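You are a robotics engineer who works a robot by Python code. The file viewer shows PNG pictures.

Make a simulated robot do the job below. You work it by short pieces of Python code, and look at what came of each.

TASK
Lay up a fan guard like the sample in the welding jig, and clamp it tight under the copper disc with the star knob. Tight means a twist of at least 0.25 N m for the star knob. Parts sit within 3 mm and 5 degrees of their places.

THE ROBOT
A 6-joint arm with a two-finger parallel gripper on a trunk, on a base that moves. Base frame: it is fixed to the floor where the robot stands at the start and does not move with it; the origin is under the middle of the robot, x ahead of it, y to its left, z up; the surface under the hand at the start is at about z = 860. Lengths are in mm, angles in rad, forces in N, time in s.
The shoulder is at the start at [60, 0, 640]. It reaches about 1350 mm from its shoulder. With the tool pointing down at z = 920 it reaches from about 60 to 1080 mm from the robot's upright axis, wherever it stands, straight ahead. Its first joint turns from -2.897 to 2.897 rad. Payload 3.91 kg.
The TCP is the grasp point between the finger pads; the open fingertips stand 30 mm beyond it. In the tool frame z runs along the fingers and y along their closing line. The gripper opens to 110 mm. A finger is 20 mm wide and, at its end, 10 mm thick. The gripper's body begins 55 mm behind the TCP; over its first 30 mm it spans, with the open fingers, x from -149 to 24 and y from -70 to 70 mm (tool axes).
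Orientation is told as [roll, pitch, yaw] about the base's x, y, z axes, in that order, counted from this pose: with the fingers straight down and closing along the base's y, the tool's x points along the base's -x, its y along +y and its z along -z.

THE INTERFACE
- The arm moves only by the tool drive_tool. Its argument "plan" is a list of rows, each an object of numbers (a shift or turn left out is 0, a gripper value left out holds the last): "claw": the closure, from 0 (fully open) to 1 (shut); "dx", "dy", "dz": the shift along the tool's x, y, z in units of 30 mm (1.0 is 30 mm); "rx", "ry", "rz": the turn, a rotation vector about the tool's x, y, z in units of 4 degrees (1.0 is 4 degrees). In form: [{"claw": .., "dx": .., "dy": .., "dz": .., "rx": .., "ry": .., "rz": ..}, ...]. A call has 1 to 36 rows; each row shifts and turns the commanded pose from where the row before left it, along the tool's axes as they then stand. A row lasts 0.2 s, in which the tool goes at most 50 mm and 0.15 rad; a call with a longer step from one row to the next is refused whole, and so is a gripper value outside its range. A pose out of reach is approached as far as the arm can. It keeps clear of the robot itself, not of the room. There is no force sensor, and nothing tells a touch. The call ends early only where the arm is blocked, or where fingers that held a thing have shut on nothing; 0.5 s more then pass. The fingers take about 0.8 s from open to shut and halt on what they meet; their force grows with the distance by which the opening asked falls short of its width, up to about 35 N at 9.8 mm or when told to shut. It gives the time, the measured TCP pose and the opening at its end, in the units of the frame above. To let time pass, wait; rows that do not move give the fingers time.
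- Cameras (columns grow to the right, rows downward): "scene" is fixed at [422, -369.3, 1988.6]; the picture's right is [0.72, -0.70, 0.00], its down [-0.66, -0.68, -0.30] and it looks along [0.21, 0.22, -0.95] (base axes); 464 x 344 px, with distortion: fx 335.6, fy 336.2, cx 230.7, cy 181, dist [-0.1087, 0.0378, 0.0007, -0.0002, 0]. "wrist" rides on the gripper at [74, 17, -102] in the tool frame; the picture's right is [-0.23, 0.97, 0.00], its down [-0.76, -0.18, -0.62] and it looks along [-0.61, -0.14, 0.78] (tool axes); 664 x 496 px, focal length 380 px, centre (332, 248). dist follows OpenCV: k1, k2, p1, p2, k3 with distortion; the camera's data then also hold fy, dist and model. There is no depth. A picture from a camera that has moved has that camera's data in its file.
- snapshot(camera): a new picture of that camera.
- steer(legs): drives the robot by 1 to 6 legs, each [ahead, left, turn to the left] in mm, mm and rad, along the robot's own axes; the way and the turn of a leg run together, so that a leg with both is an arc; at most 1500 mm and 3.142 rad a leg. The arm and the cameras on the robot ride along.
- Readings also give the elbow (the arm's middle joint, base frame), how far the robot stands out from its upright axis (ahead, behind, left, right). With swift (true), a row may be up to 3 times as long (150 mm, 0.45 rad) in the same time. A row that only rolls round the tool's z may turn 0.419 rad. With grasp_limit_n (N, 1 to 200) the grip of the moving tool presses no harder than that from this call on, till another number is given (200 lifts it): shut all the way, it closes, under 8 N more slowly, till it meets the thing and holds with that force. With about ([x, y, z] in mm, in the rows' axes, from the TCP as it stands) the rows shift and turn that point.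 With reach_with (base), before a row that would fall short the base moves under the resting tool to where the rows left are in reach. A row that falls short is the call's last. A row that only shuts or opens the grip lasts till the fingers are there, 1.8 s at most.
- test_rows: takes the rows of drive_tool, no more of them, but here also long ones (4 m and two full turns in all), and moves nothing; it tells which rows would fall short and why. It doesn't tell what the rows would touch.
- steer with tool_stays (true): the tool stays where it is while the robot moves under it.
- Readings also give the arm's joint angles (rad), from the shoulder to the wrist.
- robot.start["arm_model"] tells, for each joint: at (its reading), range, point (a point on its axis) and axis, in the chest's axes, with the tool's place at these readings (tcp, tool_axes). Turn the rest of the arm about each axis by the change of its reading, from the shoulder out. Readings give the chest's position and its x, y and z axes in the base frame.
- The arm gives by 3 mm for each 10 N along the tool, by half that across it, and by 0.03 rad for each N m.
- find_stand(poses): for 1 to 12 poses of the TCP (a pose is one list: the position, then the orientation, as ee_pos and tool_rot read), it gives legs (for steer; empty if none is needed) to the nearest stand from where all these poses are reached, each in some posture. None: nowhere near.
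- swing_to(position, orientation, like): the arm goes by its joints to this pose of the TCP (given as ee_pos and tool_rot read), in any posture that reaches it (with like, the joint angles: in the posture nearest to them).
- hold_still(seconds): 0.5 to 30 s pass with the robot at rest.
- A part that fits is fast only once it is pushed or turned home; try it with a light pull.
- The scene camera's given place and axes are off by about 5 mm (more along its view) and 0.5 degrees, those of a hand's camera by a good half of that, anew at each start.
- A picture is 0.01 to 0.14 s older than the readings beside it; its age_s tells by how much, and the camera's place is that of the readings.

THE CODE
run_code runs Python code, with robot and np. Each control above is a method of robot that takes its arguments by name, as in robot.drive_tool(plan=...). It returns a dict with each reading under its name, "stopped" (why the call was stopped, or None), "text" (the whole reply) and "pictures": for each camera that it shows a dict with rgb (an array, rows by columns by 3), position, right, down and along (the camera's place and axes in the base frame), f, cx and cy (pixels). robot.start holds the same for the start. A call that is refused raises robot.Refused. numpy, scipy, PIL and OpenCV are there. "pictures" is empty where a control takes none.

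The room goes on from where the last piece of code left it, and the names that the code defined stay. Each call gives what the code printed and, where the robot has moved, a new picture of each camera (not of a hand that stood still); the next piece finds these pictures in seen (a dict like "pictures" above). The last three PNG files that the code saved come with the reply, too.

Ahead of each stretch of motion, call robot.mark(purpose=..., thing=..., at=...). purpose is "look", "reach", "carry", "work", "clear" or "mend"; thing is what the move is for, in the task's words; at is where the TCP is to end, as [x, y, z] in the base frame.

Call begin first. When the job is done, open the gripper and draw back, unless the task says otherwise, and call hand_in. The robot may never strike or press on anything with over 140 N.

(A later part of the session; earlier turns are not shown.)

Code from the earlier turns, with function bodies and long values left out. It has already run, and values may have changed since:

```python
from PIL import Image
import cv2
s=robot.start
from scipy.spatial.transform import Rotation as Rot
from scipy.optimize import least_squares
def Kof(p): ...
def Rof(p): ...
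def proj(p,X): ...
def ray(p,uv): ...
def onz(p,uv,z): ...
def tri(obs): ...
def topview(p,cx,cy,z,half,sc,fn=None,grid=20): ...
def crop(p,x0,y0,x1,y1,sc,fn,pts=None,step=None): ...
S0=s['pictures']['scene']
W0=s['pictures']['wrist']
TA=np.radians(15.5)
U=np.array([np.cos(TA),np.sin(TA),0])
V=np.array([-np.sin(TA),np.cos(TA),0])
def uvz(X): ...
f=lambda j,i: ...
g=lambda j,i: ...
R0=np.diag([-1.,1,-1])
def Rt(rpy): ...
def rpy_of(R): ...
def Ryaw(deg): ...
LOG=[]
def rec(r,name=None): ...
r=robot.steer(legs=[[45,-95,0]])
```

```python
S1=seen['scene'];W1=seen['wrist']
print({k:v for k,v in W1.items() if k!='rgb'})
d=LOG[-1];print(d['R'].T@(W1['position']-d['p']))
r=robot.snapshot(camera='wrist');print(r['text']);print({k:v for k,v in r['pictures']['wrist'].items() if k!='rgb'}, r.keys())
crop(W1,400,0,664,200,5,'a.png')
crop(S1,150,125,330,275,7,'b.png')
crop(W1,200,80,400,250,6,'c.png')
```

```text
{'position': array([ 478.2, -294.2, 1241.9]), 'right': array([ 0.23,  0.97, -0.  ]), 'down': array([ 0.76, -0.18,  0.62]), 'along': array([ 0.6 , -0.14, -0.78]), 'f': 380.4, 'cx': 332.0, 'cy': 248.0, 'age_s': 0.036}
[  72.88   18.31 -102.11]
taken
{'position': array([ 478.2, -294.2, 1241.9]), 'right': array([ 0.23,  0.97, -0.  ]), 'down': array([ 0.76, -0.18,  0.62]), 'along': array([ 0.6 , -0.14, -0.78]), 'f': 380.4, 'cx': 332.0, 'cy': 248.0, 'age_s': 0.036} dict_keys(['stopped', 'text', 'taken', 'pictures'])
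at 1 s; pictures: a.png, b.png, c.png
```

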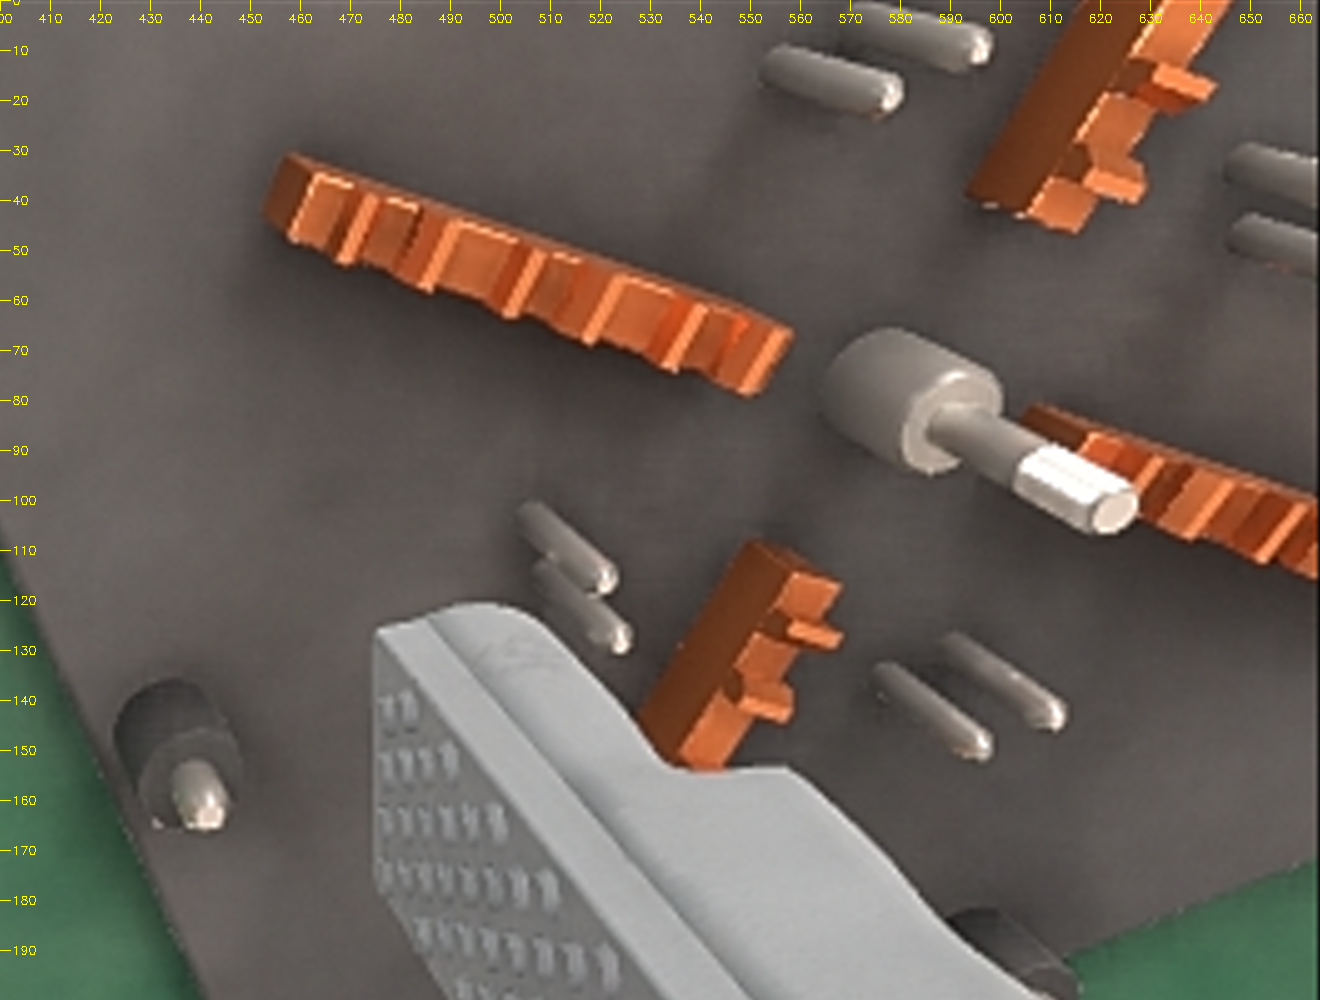

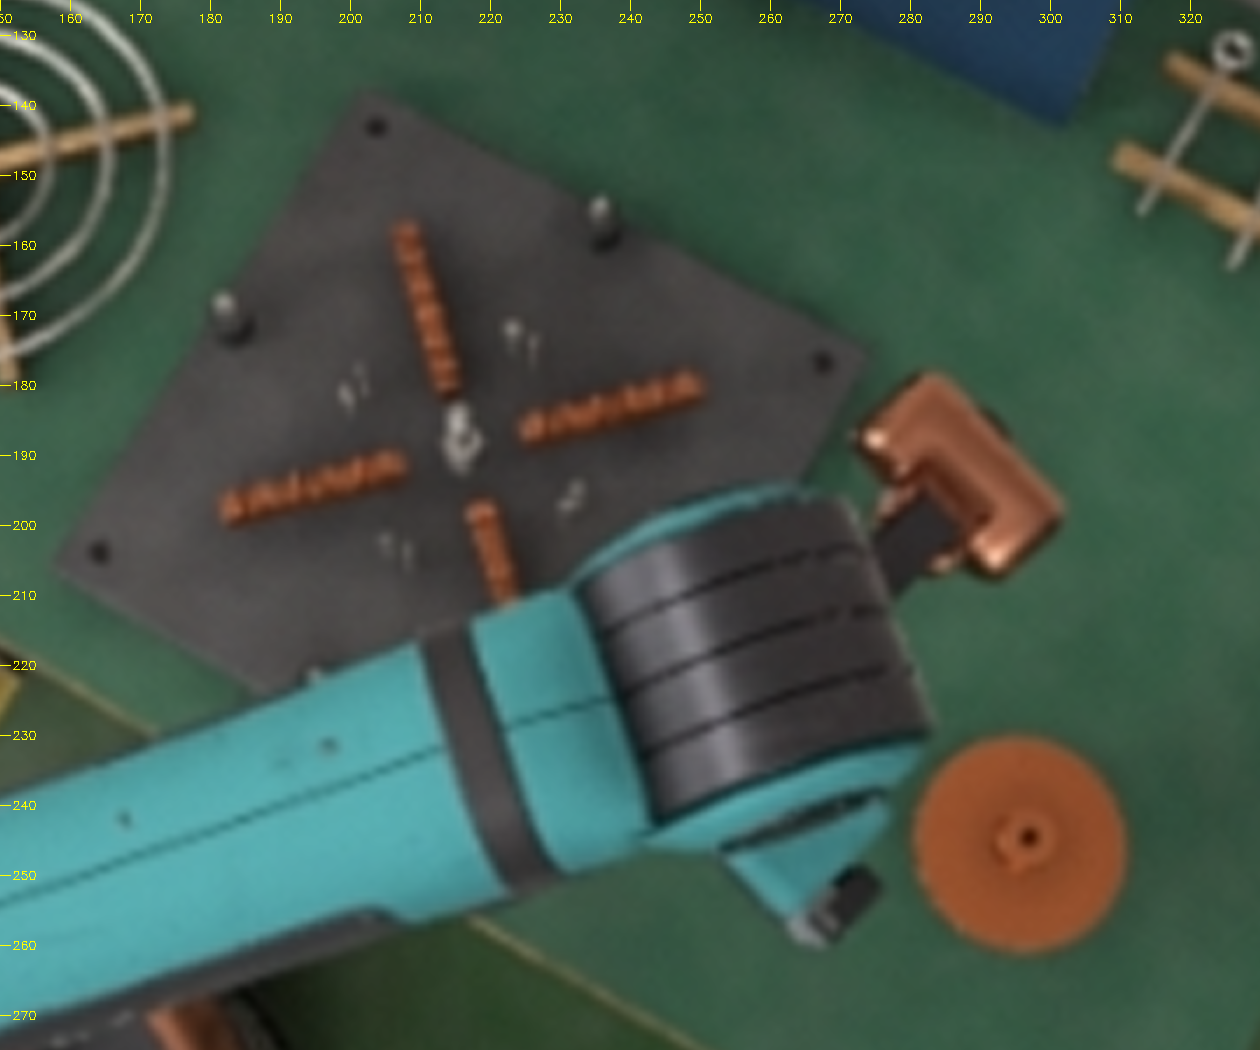

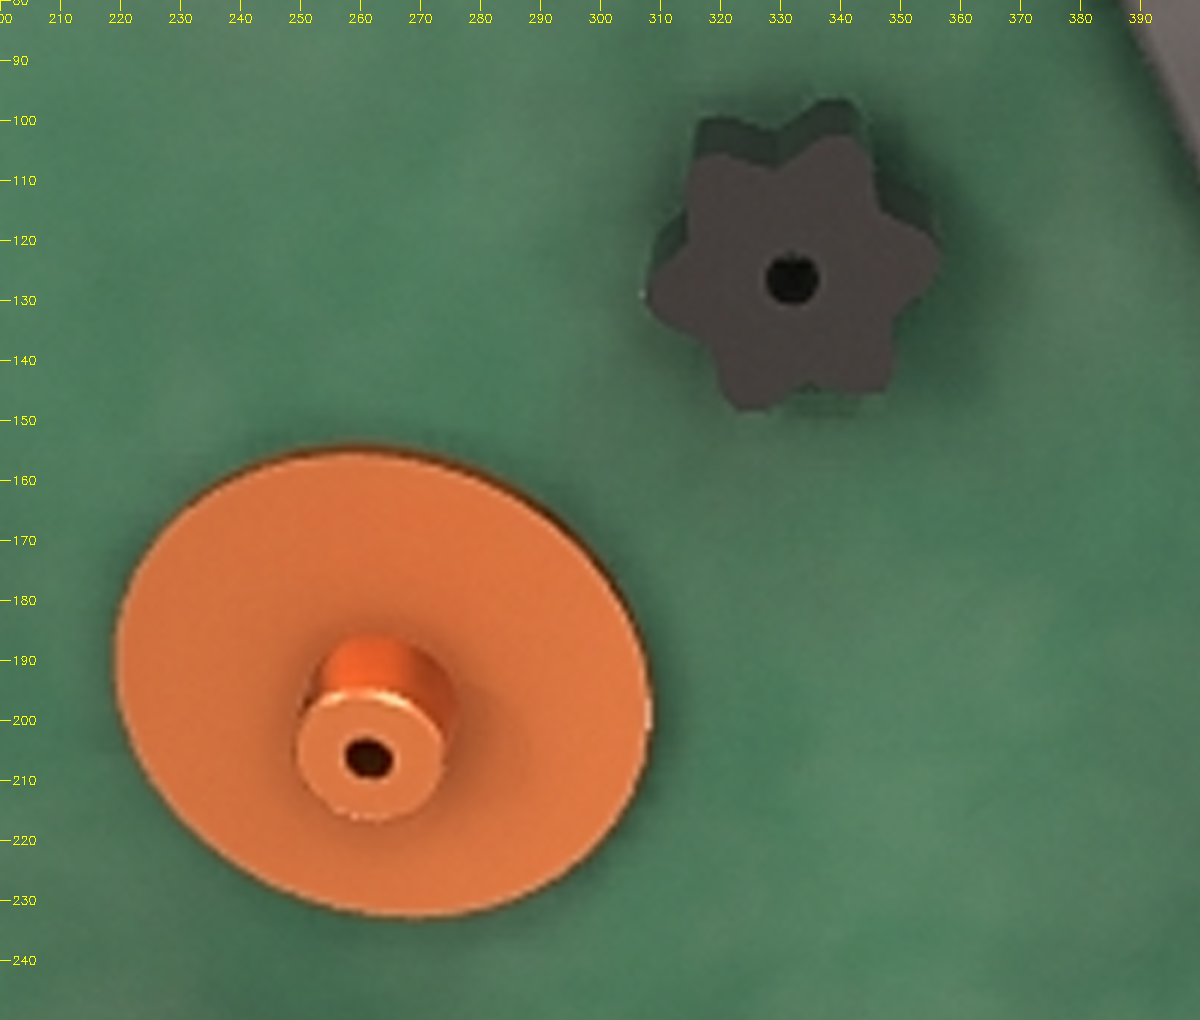

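```python
from scipy.spatial.transform import Slerp
CMD={'p':np.array([551.8,-311.9,1139.5]),'R':Rt([0,0,-0.004]),'c':0.0}
def claw_of(w): return float(np.clip(1-w/110.,0,1))
def rows_from(poses,start=None):
    st=start or CMD; p,R=st['p'],st['R'];rows=[]
    for P,Q,c in poses:
        d=R.T@(P-p)/30; rv=np.degrees(Rot.from_matrix(R.T@Q).as_rotvec())/4
        rows.append(dict(dx=float(d[0]),dy=float(d[1]),dz=float(d[2]),rx=float(rv[0]),ry=float(rv[1]),rz=float(rv[2]),claw=float(np.clip(c,0,1))))
        p,R=P,Q
    return rows
def plan(keys,vmax=44.,acc=14.,wmax=0.135,start=None):
    """keys: dicts p,R,w(opening),v(max mm per row on the leg to it),b(blend radius at it). Gives one pose a row on a rounded path."""
    st=start or CMD
    P=[st['p']];Q=[st['R']];C=[st['c']];Vs=[];B=[0]
    for k in keys:
        P.append(np.array(k.get('p',P[-1]),float));Q.append(k.get('R',Q[-1]));C.append(claw_of(k['w']) if 'w' in k else C[-1]);Vs.append(k.get('v',vmax));B.append(k.get('b',25))
    L=[max(np.linalg.norm(P[i+1]-P[i]),Rot.from_matrix(Q[i].T@Q[i+1]).magnitude()/wmax*44.,1e-3) for i in range(len(keys))]
    S=np.r_[0,np.cumsum(L)];ss=np.linspace(0,S[-1],max(int(S[-1]*4),20));P=np.array(P)
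    lin=lambda s_:np.stack([np.interp(s_,S,P[:,i]) for i in range(3)],-1)
    X=lin(ss)
    for i in range(1,len(keys)):
        b=min(B[i],L[i-1]*(0.5 if i>1 else .95),L[i]*(0.5 if i<len(keys)-1 else .95))
        if b<=0: continue
        m=abs(ss-S[i])<b;t=((ss[m]-S[i]+b)/(2*b))[:,None]
        X[m]=(1-t)**2*lin(S[i]-b)+2*t*(1-t)*P[i]+t**2*lin(S[i]+b)
    v=np.array(Vs,float)[np.clip(np.searchsorted(S,ss)-1,0,len(Vs)-1)];ds=ss[1]-ss[0];v[0]=v[-1]=0.5
    for i in range(1,len(v)): v[i]=min(v[i],np.sqrt(v[i-1]**2+2*acc*ds))
    for i in range(len(v)-2,-1,-1): v[i]=min(v[i],np.sqrt(v[i+1]**2+2*acc*ds))
    T=np.r_[0,np.cumsum(ds/((v[1:]+v[:-1])/2))];n=int(np.ceil(T[-1]))
    sr=np.interp(np.arange(1,n+1)/n*T[-1],T,ss);sl=Slerp(S,Rot.from_matrix(np.array(Q)))
    return [(np.array([np.interp(a,ss,X[:,i]) for i in range(3)]),sl(min(a,S[-1])).as_matrix(),float(np.interp(a,S,C))) for a in sr]
def run(poses,name=None,**kw):
    for i in range(0,len(poses),36):
        ch=poses[i:i+36]
        r=robot.drive_tool(plan=rows_from(ch),**kw)
        CMD.update(p=ch[-1][0].copy(),R=ch[-1][1].copy(),c=ch[-1][2])
        d=rec(r,name);d['cmd']=dict(CMD)
        print('  rows',len(ch),'err',d['p']-CMD['p'],np.degrees(Rot.from_matrix(d['R']@CMD['R'].T).as_rotvec()))
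        if r['stopped']: print(r['text']);break
    return d
robot.mark(purpose='reach',thing='inner ring',at=[530,186,910])
d=run(plan([dict(p=[525,-105,1065],R=Ryaw(0))]),'overjig');print(d['r']['text'])
```

```text
2 overjig stopped None p [ 525.5 -104.1 1065.4] rpy [-0.06  0.06 -0.23] w 109.9 q [0.016, -0.293, 0.0, 1.855, 0.0, 1.58, -0.016] t 4.3
  rows 9 err [0.5 0.9 0.4] [-0.06  0.06 -0.23]
clock: 4.3
ee_pos: [525.5, -104.1, 1065.4]
tool_rot: [-0.001, 0.001, -0.004]
gripper_width: 109.9
joint angles: [0.016, -0.293, 0.0, 1.855, 0.0, 1.58, -0.016]
elbow: [-24.1, -96.0, 1221.7]
joints allow a turn about the tool's z of: [2.967, -2.967]
robot x, y, heading: [39.9, -95.9, -0.003]
stands out: [633.0, 305.0, 305.0, 305.0]
chest position: [105.1, -96.8, 639.2]
chest axes: [[1.0, -0.0029, -0.0016], [0.0029, 1.0, 0.0], [0.0016, 0.0, 1.0]]
at 4 s; pictures: scene, wrist
```

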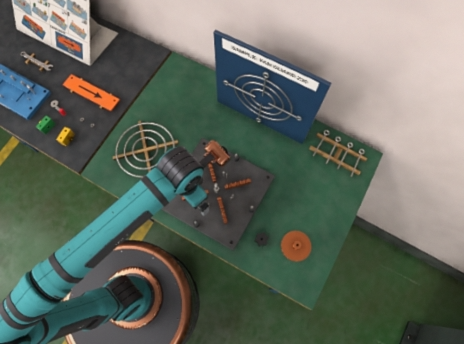

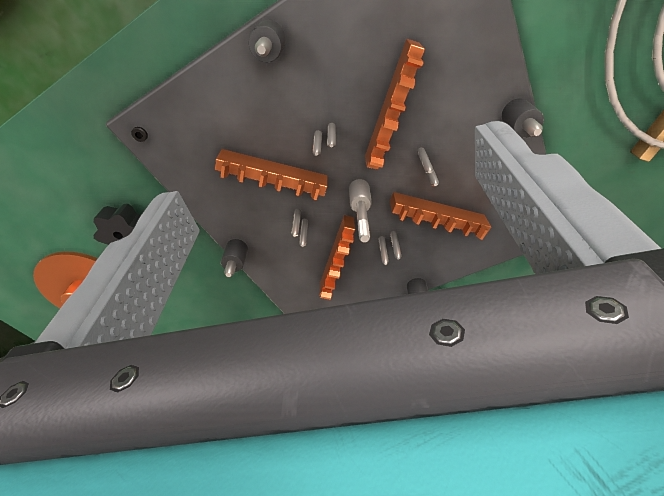

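```python
W2=seen['wrist'];S2=seen['scene']
for W,d in ((W0,LOG[0]),(W1,LOG[1]),(W2,LOG[2])):
    print(W['position'],d['R'].T@(W['position']-d['p']),np.round((Rof(W)@d['R']).ravel(),4).tolist(), np.degrees(Rot.from_matrix(Rof(W).T@Rof(W0)).as_rotvec()))
crop(W2,200,110,400,310,6.5,'a.png')
crop(W2,350,90,560,300,6,'b.png')
crop(W2,100,10,300,160,6,'c.png')
```

```text
[ 434.4 -196.7 1242.3] [  74.38   18.88 -103.41] [-0.2276, 0.9738, -0.0008, -0.7622, -0.1786, -0.6222, -0.606, -0.141, 0.7829] [0. 0. 0.]
[ 478.2 -294.2 1241.9] [  72.88   18.31 -102.11] [-0.227, 0.9739, 0.0017, -0.7622, -0.1765, -0.6228, -0.6062, -0.1427, 0.7824] [-0.15 -0.01 -0.25]
[ 453.   -85.3 1168.9] [  72.68   18.41 -103.45] [-0.2257, 0.9742, 0.0001, -0.7627, -0.1766, -0.6222, -0.6061, -0.1405, 0.7829] [-0.16  0.01 -0.17]
at 4 s; pictures: a.png, b.png, c.png
```

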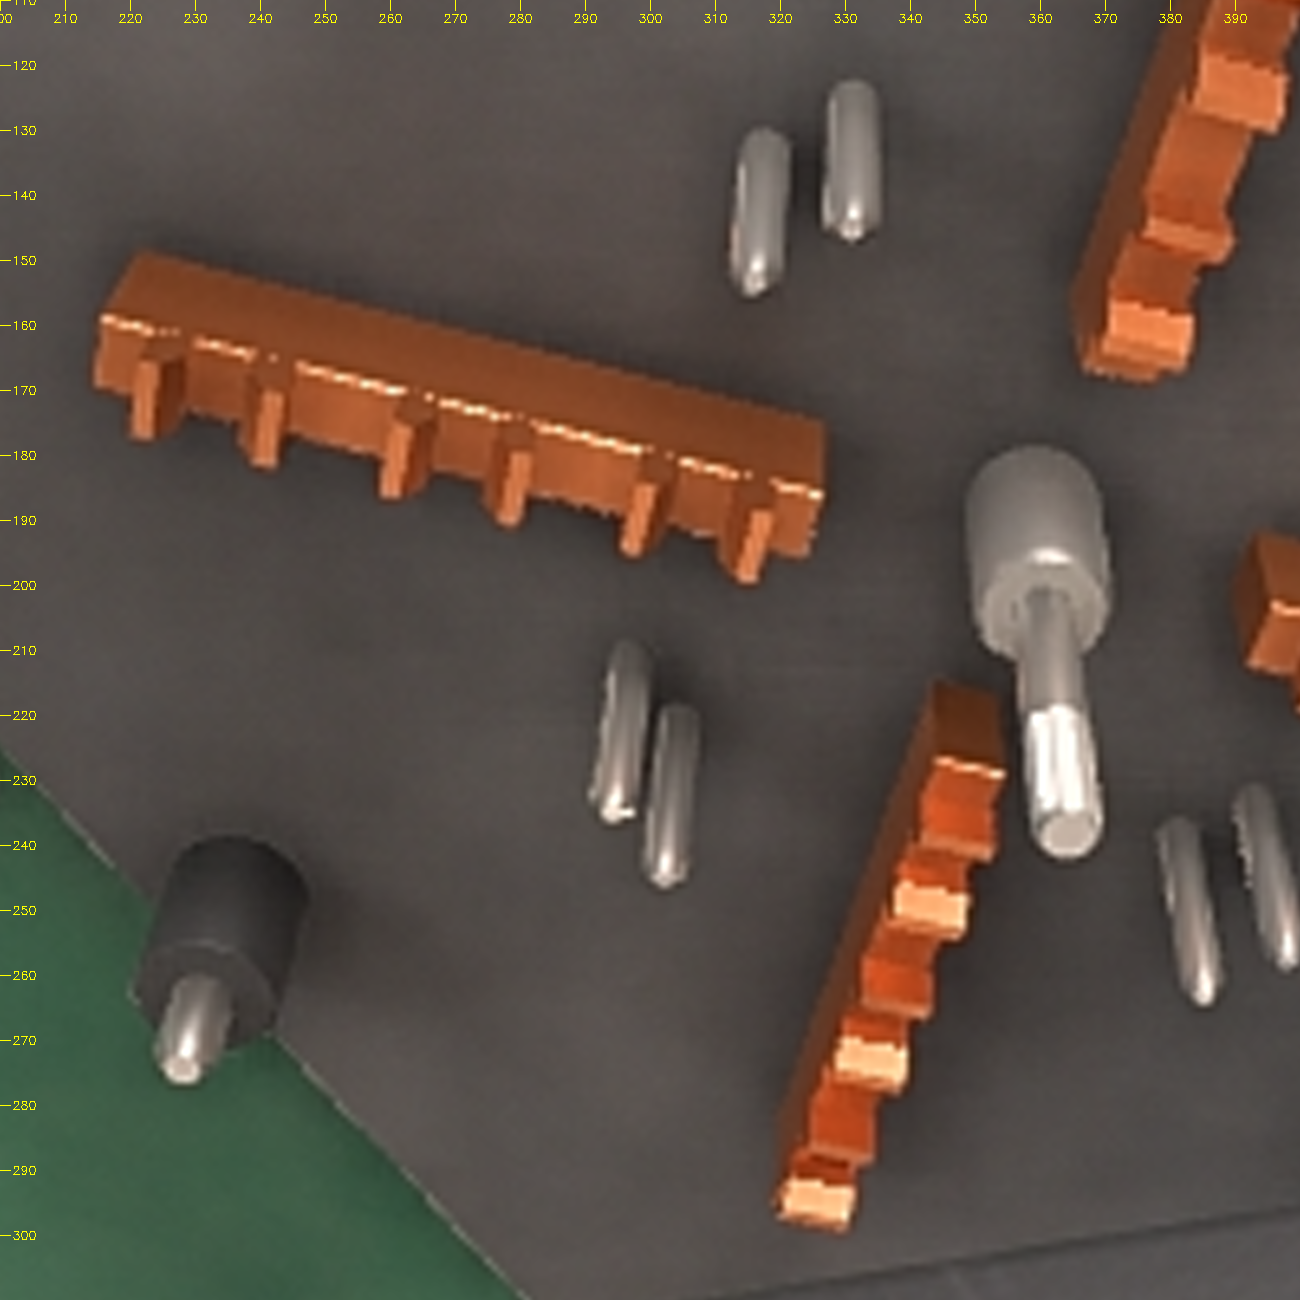

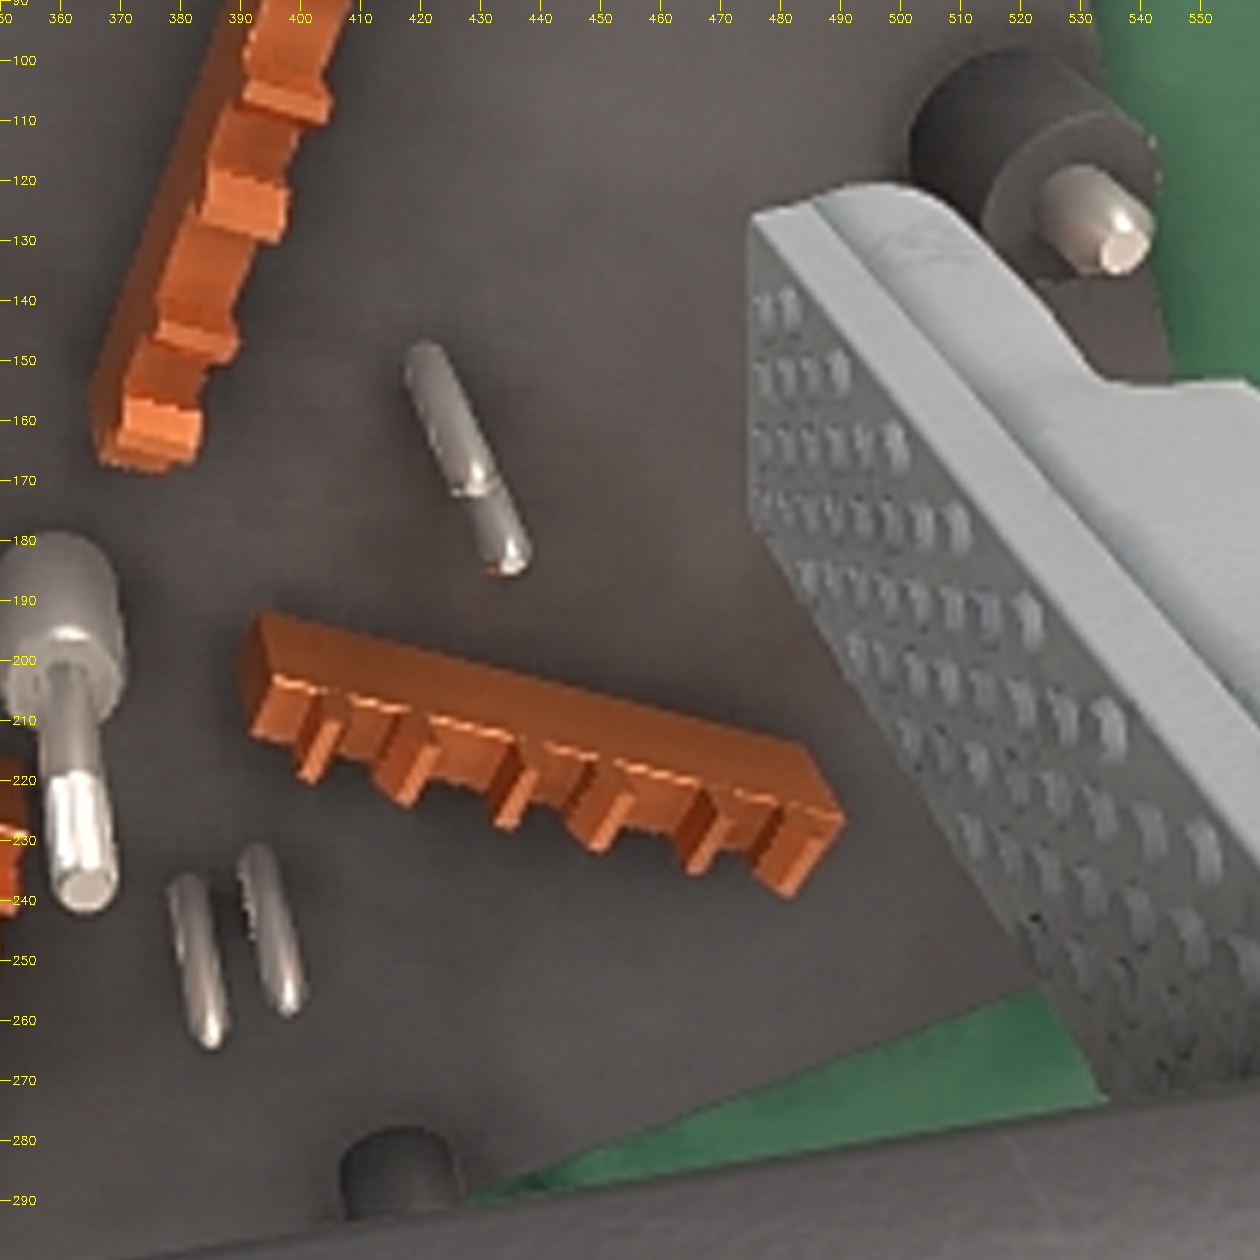

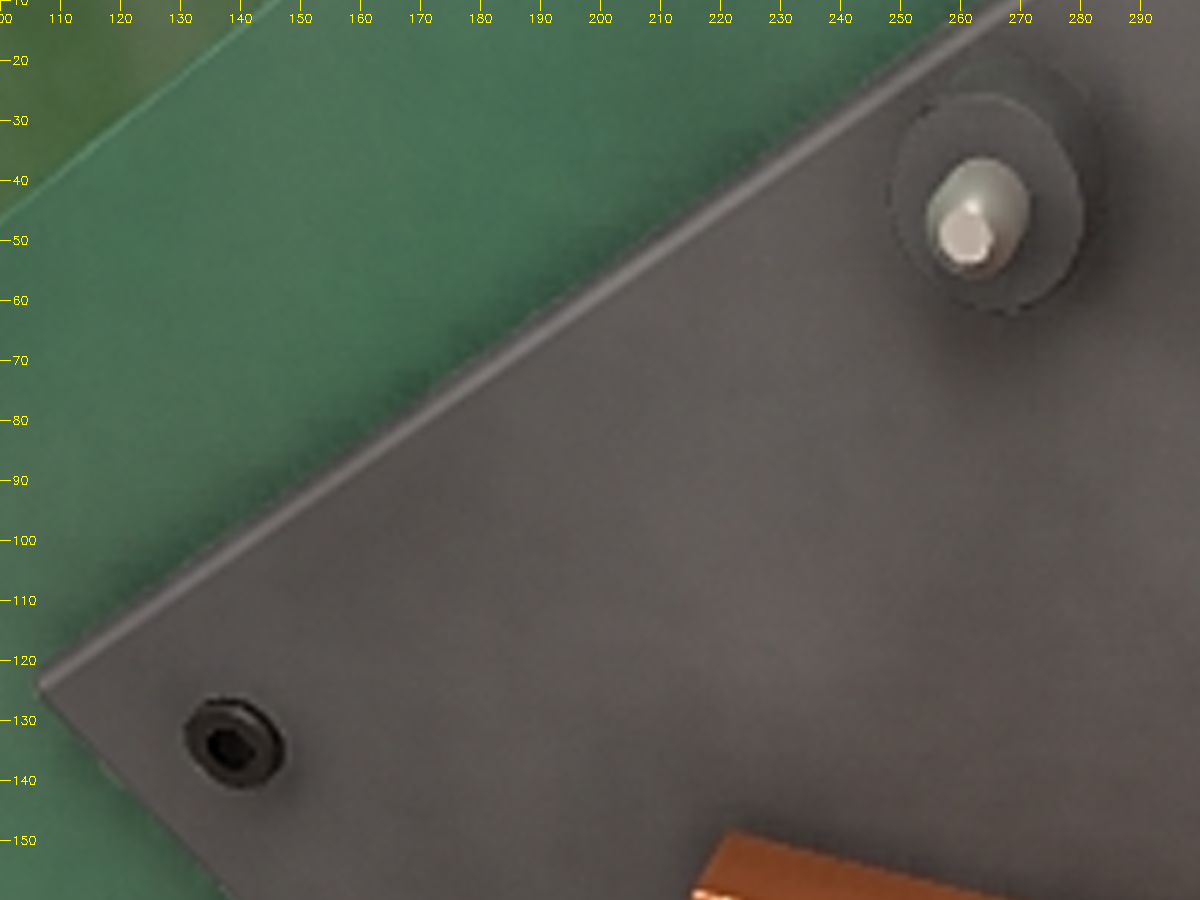

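```python
def cp(x0,y0,sc): return lambda j,i:(x0+j/sc,y0+i/sc)
a0=cp(330,0,4);a1=cp(400,0,5);a2=cp(200,110,6.5);b2=cp(350,90,6);c2=cp(100,10,6);c1=cp(200,80,6)
def darkc(p,uv,r=5,thr=0.35):
    g=p['rgb'].astype(float).mean(2);u,v=int(round(uv[0])),int(round(uv[1]))
    w=g[v-r:v+r+1,u-r:u+r+1];m=np.clip(w.min()+thr*(np.median(w)-w.min())*2-w,0,None)
    yy,xx=np.mgrid[-r:r+1,-r:r+1];return (u+(m*xx).sum()/m.sum(),v+(m*yy).sum()/m.sum())
VIEW={0:(W0,LOG[0]),1:(W1,LOG[1]),2:(W2,LOG[2])}
OBS={0:dict(pinN=a0(376,60),pinL=a0(1230,350),pinR=a0(74,880),pinF=a0(720,1030),scFR=a0(268,1096),scFL=a0(1147,751),scNR=darkc(W0,(286.3,94.3),4),knob=darkc(W0,(250.5,186.5)),disc=darkc(W0,(195.5,252))),
 1:dict(stud=a1(1113,511),pinR=a1(208,817),scNR=darkc(W1,(384.5,14),4),scFR=darkc(W1,(475,234),3),knob=darkc(W1,c1(792,280),6),disc=darkc(W1,c1(368,758),6),cto=a1(316,173),cbo=a1(290,152),boss=a1(952,420)),
 2:dict(stud=a2(1067,833),pinR=a2(183,1069),pinL=b2(1123,251),pinN=c2(966,236),scNR=c2(232,748),cto=a2(100,316),cbo=a2(140,252),knob=darkc(W2,(117,236),5),boss=a2(1043,610),postN=c2(987,203),postL=b2(1070,197),postR=a2(207,1000))}
OBS[0].update(postL=a0(1187,328),cto=a0(96,458),cbo=a0(94,431));OBS[1].update(postR=a1(190,780))
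for k,(p0,p1,p2) in enumerate(zip([(122,500),(183,518),(247,534),(306,552),(368,568),(427,585)],[(358,228),(439,257),(525,283),(605,310),(686,337),(760,362)],[(148,397),(269,428),(396,456),(515,488),(640,519),(756,546)])):
    OBS[0]['t%d'%k]=a0(*p0);OBS[1]['t%d'%k]=a1(*p1);OBS[2]['t%d'%k]=a2(*p2)
OBS[0].update(gN1=a0(473,428),gN2=a0(529,398),gR1=a0(330,732),gR2=a0(352,769));OBS[1].update(gN1=a1(890,95),gN2=a1(980,47),gR1=a1(605,582),gR2=a1(621,642),gF1=a1(982,748),gF2=a1(1055,718));OBS[2].update(gN1=a2(753,284),gN2=a2(851,228),gR1=a2(613,813),gR2=a2(665,878),gF1=a2(1206,996),gF2=b2(290,1007))
CT=np.mean([d['R'].T@(W['position']-d['p']) for W,d in VIEW.values()],0)
CR=Rot.from_matrix([Rof(W)@d['R'] for W,d in VIEW.values()]).mean().as_matrix()
def prior_pose(W,d):
    R2=Rof(W).T@CR;R=Rot.from_matrix([R2,d['R']]).mean().as_matrix()
    return 0.5*(d['p']+W['position']-R@CT),R
def mkcam(W,p,R,mt,mR,f=380.4):
    M=mR@R.T
    return dict(rgb=W['rgb'] if W else None,position=p+R@mt,right=M[0],down=M[1],along=M[2],f=f,cx=331.5,cy=247.5)
names=sorted({n for o in OBS.values() for n in o})
CAM={k:mkcam(W,*prior_pose(W,d),CT,CR) for k,(W,d) in VIEW.items()}
PT={}
for n in names:
    ob=[(CAM[k],OBS[k][n]) for k in OBS if n in OBS[k]]
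    if len(ob)>1: X,e=tri(ob);PT[n]=X;print(n,X,e)
```

```text
boss [ 619.   -100.8   902.13] [array([0.2, 0.4]), array([-0.2, -0.4])]
cbo [ 557.71 -203.06  875.66] [array([0.5, 0.2]), array([-0.2,  0.4]), array([-0.5, -0.6])]
cto [ 557.66 -203.57  894.02] [array([0.4, 0.2]), array([-0.1,  0.3]), array([-0.4, -0.5])]
disc [ 677.73 -420.36  888.38] [array([-0., -0.]), array([0., 0.])]
gF1 [678.46 -90.05 911.69] [array([0.5, 0.8]), array([-0.5, -0.9])]
gF2 [675.28 -78.13 911.41] [array([0.4, 0.6]), array([-0.4, -0.7])]
gN1 [ 563.3  -123.7   912.02] [array([-0.1,  0.3]), array([0.4, 0.9]), array([-0.5, -1.2])]
gN2 [ 559.75 -111.69  911.69] [array([0.1, 0.3]), array([0.2, 0.7]), array([-0.4, -1. ])]
gR1 [ 630.17 -160.21  911.5 ] [array([0.3, 0.1]), array([0.1, 0.7]), array([-0.6, -0.8])]
gR2 [ 641.94 -156.37  911.49] [array([-0.1,  0.3]), array([0.5, 0.5]), array([-0.3, -0.9])]
knob [ 609.09 -324.78  888.22] [array([0.2, 0.3]), array([0. , 0.1]), array([-0.2, -0.4])]
pinL [581.16  27.79 916.09] [array([0.2, 0.6]), array([-0.3, -0.8])]
pinN [ 490.34 -138.65  912.79] [array([0. , 0.7]), array([-0.2, -0.8])]
pinR [ 657.56 -230.3   913.87] [array([-0.2,  0.5]), array([0.3, 0. ]), array([-0.1, -0.7])]
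postL [580.7   27.88 901.09] [array([0.1, 0.4]), array([-0.2, -0.5])]
postR [ 657.71 -230.4   898.92] [array([0.3, 0.7]), array([-0.4, -0.7])]
scFR [ 780.2  -188.91  877.28] [array([0.4, 0.8]), array([-0.4, -0.8])]
scNR [ 531.   -261.23  878.31] [array([1.2, 0. ]), array([-0.7,  0.3]), array([-0.8, -0.3])]
stud [ 619.54 -100.86  948.21] [array([0.2, 0.4]), array([-0.2, -0.4])]
t0 [ 565.65 -199.22  901.54] [array([0.6, 0.1]), array([-0.3,  0.5]), array([-0.6, -0.6])]
t1 [ 572.8  -186.51  901.89] [array([0.5, 0.1]), array([-0.2,  0.3]), array([-0.4, -0.4])]
t2 [ 579.81 -172.83  902.14] [array([0.4, 0.2]), array([-0.2,  0.2]), array([-0.3, -0.3])]
t3 [ 586.92 -160.08  902.75] [array([0.4, 0.1]), array([-0.2,  0.2]), array([-0.3, -0.4])]
t4 [ 594.42 -146.5   902.5 ] [array([0.3, 0.4]), array([-0. ,  0.2]), array([-0.3, -0.6])]
t5 [ 601.71 -133.59  902.02] [array([-0.2,  0.2]), array([0.3, 0.4]), array([-0.2, -0.6])]
at 4 s; pictures: none, as the robot has not moved
```

```python
CMD['R']=Rt([0,0,-0.002]);CMD['p']=np.array([525.5,-104.3,1065.3])
d=run(plan([dict(p=[520,186,1005],R=Ryaw(0))]),'overrings')
W3=seen['wrist'] if not d['pics'] else d['pics']['wrist']
print(d['pics'].keys())
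def snap():
    return robot.snapshot(camera='wrist')['pictures']['wrist']
W3=snap();VIEW[3]=(W3,d);CAM[3]=mkcam(W3,*prior_pose(W3,d),CT,CR)
print(W3['position'],d['R'].T@(W3['position']-d['p']))
crop(W3,0,0,664,400,2,'a.png')
```

```text
3 overrings stopped None p [ 516.9  184.7 1005.3] rpy [0.06 0.06 0.4 ] w 109.9 q [-0.6, -0.164, 0.0, 1.857, 0.003, 1.447, 0.59] t 7.2
  rows 10 err [-3.1 -1.3  0.3] [0.06 0.06 0.4 ]
dict_keys([])
[ 444.2  202.4 1107.6] [  72.68   18.31 -102.21]
at 7 s; pictures: scene, wrist, a.png
```

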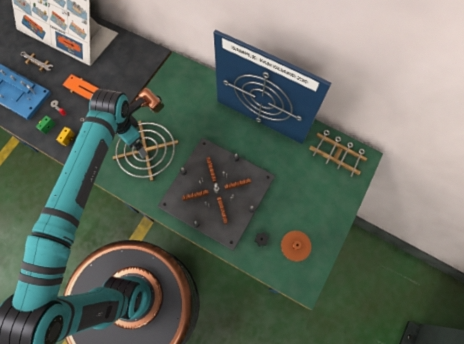

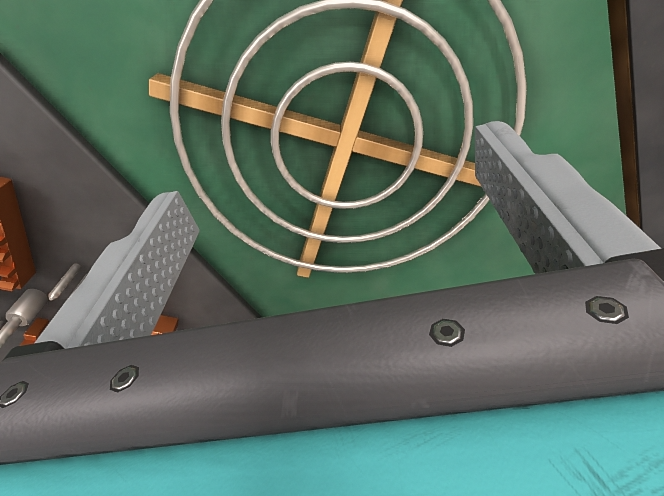

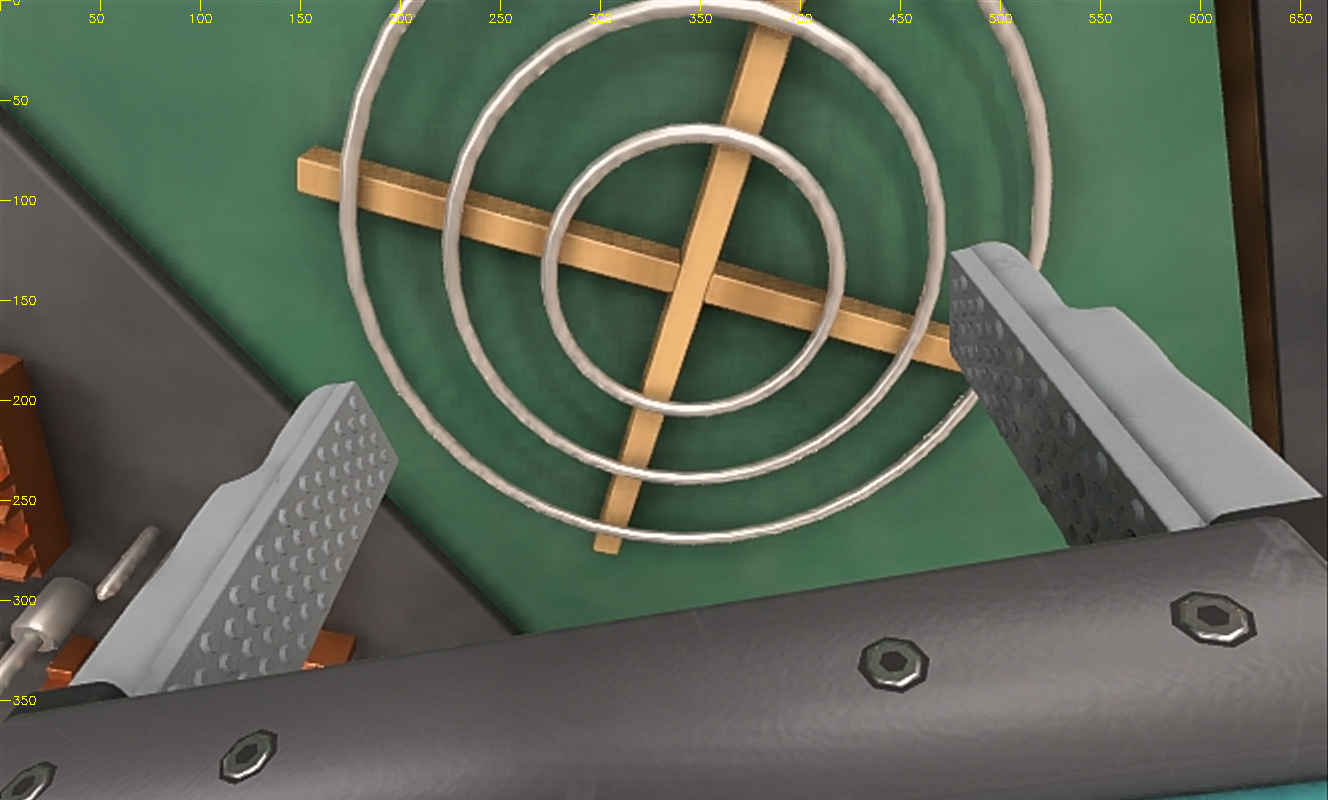

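```python
print(robot.test_rows(plan=[dict(dx=0.0)]))
print(robot.test_rows(plan=[dict(dx=-30.0)]))
from scipy.ndimage import map_coordinates
def samp(img,uv): return map_coordinates(img,[uv[...,1],uv[...,0]],order=1,mode='nearest')
def grey_vs_green(rgb):
    x=rgb.astype(float);return (x[...,0]+1)/(x[...,1]+1)
def ring_edges(cam,c,rad,angs,img,thr,half=8,R=np.eye(3),wr=(3.5,7.5)):
    out=[]
    for a in np.radians(angs):
        e=R@np.array([np.cos(a),np.sin(a),0]);t=R@np.array([-np.sin(a),np.cos(a),0]);X=c+rad*e
        n=np.cross(t,X-cam['position']);n/=np.linalg.norm(n)
        ss=np.arange(-half,half,0.05);uv=proj(cam,X+ss[:,None]*n)
        if uv.min()<1 or uv[:,0].max()>662 or uv[:,1].max()>494: continue
        g=samp(img,uv)>thr
        if g[0] or g[-1] or not g.any(): continue
        i0,i1=np.where(g)[0][[0,-1]];w=ss[i1]-ss[i0]
        if wr[0]<w<wr[1]: out.append((*uv[(i0+i1)//2],w))
    return np.array(out)
img=W3['rgb'][...,0].astype(float)
E={}
c0=onz(CAM[3],(345,141),885);print(c0)
for rad in (45,75,105):
    E[rad]=ring_edges(CAM[3],c0,rad,np.arange(0,360,3),img,108,half=11)
    for z in (880,885,890):
        X=onz(CAM[3],E[rad][:,:2],z)
        o=least_squares(lambda q:np.hypot(X[:,0]-q[0],X[:,1]-q[1])-q[2],[*c0[:2],rad],loss='soft_l1',f_scale=.3)
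        print(rad,z,len(X),o.x,np.std(o.fun),np.median(E[rad][:,2]))
crop(W3,150,175,220,245,14,'a.png');crop(W3,455,110,545,190,13,'b.png');crop(W3,0,160,100,360,6,'c.png')
TC=mkcam(W3,np.zeros(3),np.eye(3),CT,CR)
print(proj(TC,[[10,-55,30],[-10,-55,30],[10,55,30],[-10,55,30]]))
```

```text
{'stopped': None, 'text': 'every row is in reach', 'every row is in reach': '', 'pictures': {}}
{'stopped': None, 'text': 'would fall short: row 1 (row 1: joint 5 at its end (1 is at the shoulder); short by 364.0 mm and 0.0 rad; no clear posture reaches the last pose from here; it does with the base 600.0 mm ahead and 0.0 to the left; with reach_with the robot looks for a place from which the rows are in reach)', 'would fall short': 'row 1 (row 1: joint 5 at its end (1 is at the shoulder); short by 364.0 mm and 0.0 rad; no clear posture reaches the last pose from here; it does with the base 600.0 mm ahead and 0.0 to the left; with reach_with the robot looks for a place from which the rows are in reach)', 'pictures': {}}
[537.13 190.16 885.  ]
45 880 91 [541.11 190.36  45.1 ] 0.1126713278100819 4.700000000000067
45 885 91 [538.98 190.62  44.11] 0.11019019826750409 4.700000000000067
45 890 91 [536.85 190.89  43.12] 0.1077097472083843 4.700000000000067
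75 880 83 [541.18 190.37  75.18] 0.14850656622770267 4.600000000000065
75 885 83 [539.05 190.63  73.53] 0.14524890799683385 4.600000000000065
75 890 83 [536.91 190.9   71.88] 0.14199127966878672 4.600000000000065
105 880 70 [541.34 190.41 105.27] 0.1785013745055888 4.450000000000063
105 885 70 [539.2  190.67 102.96] 0.17458605088860443 4.450000000000063
105 890 70 [537.06 190.94 100.65] 0.1706707828248082 4.450000000000063
[[189.13 194.08]
 [210.04 233.16]
 [469.81 134.01]
 [470.13 182.03]]
at 7 s; pictures: scene, wrist, a.png, b.png, c.png
```

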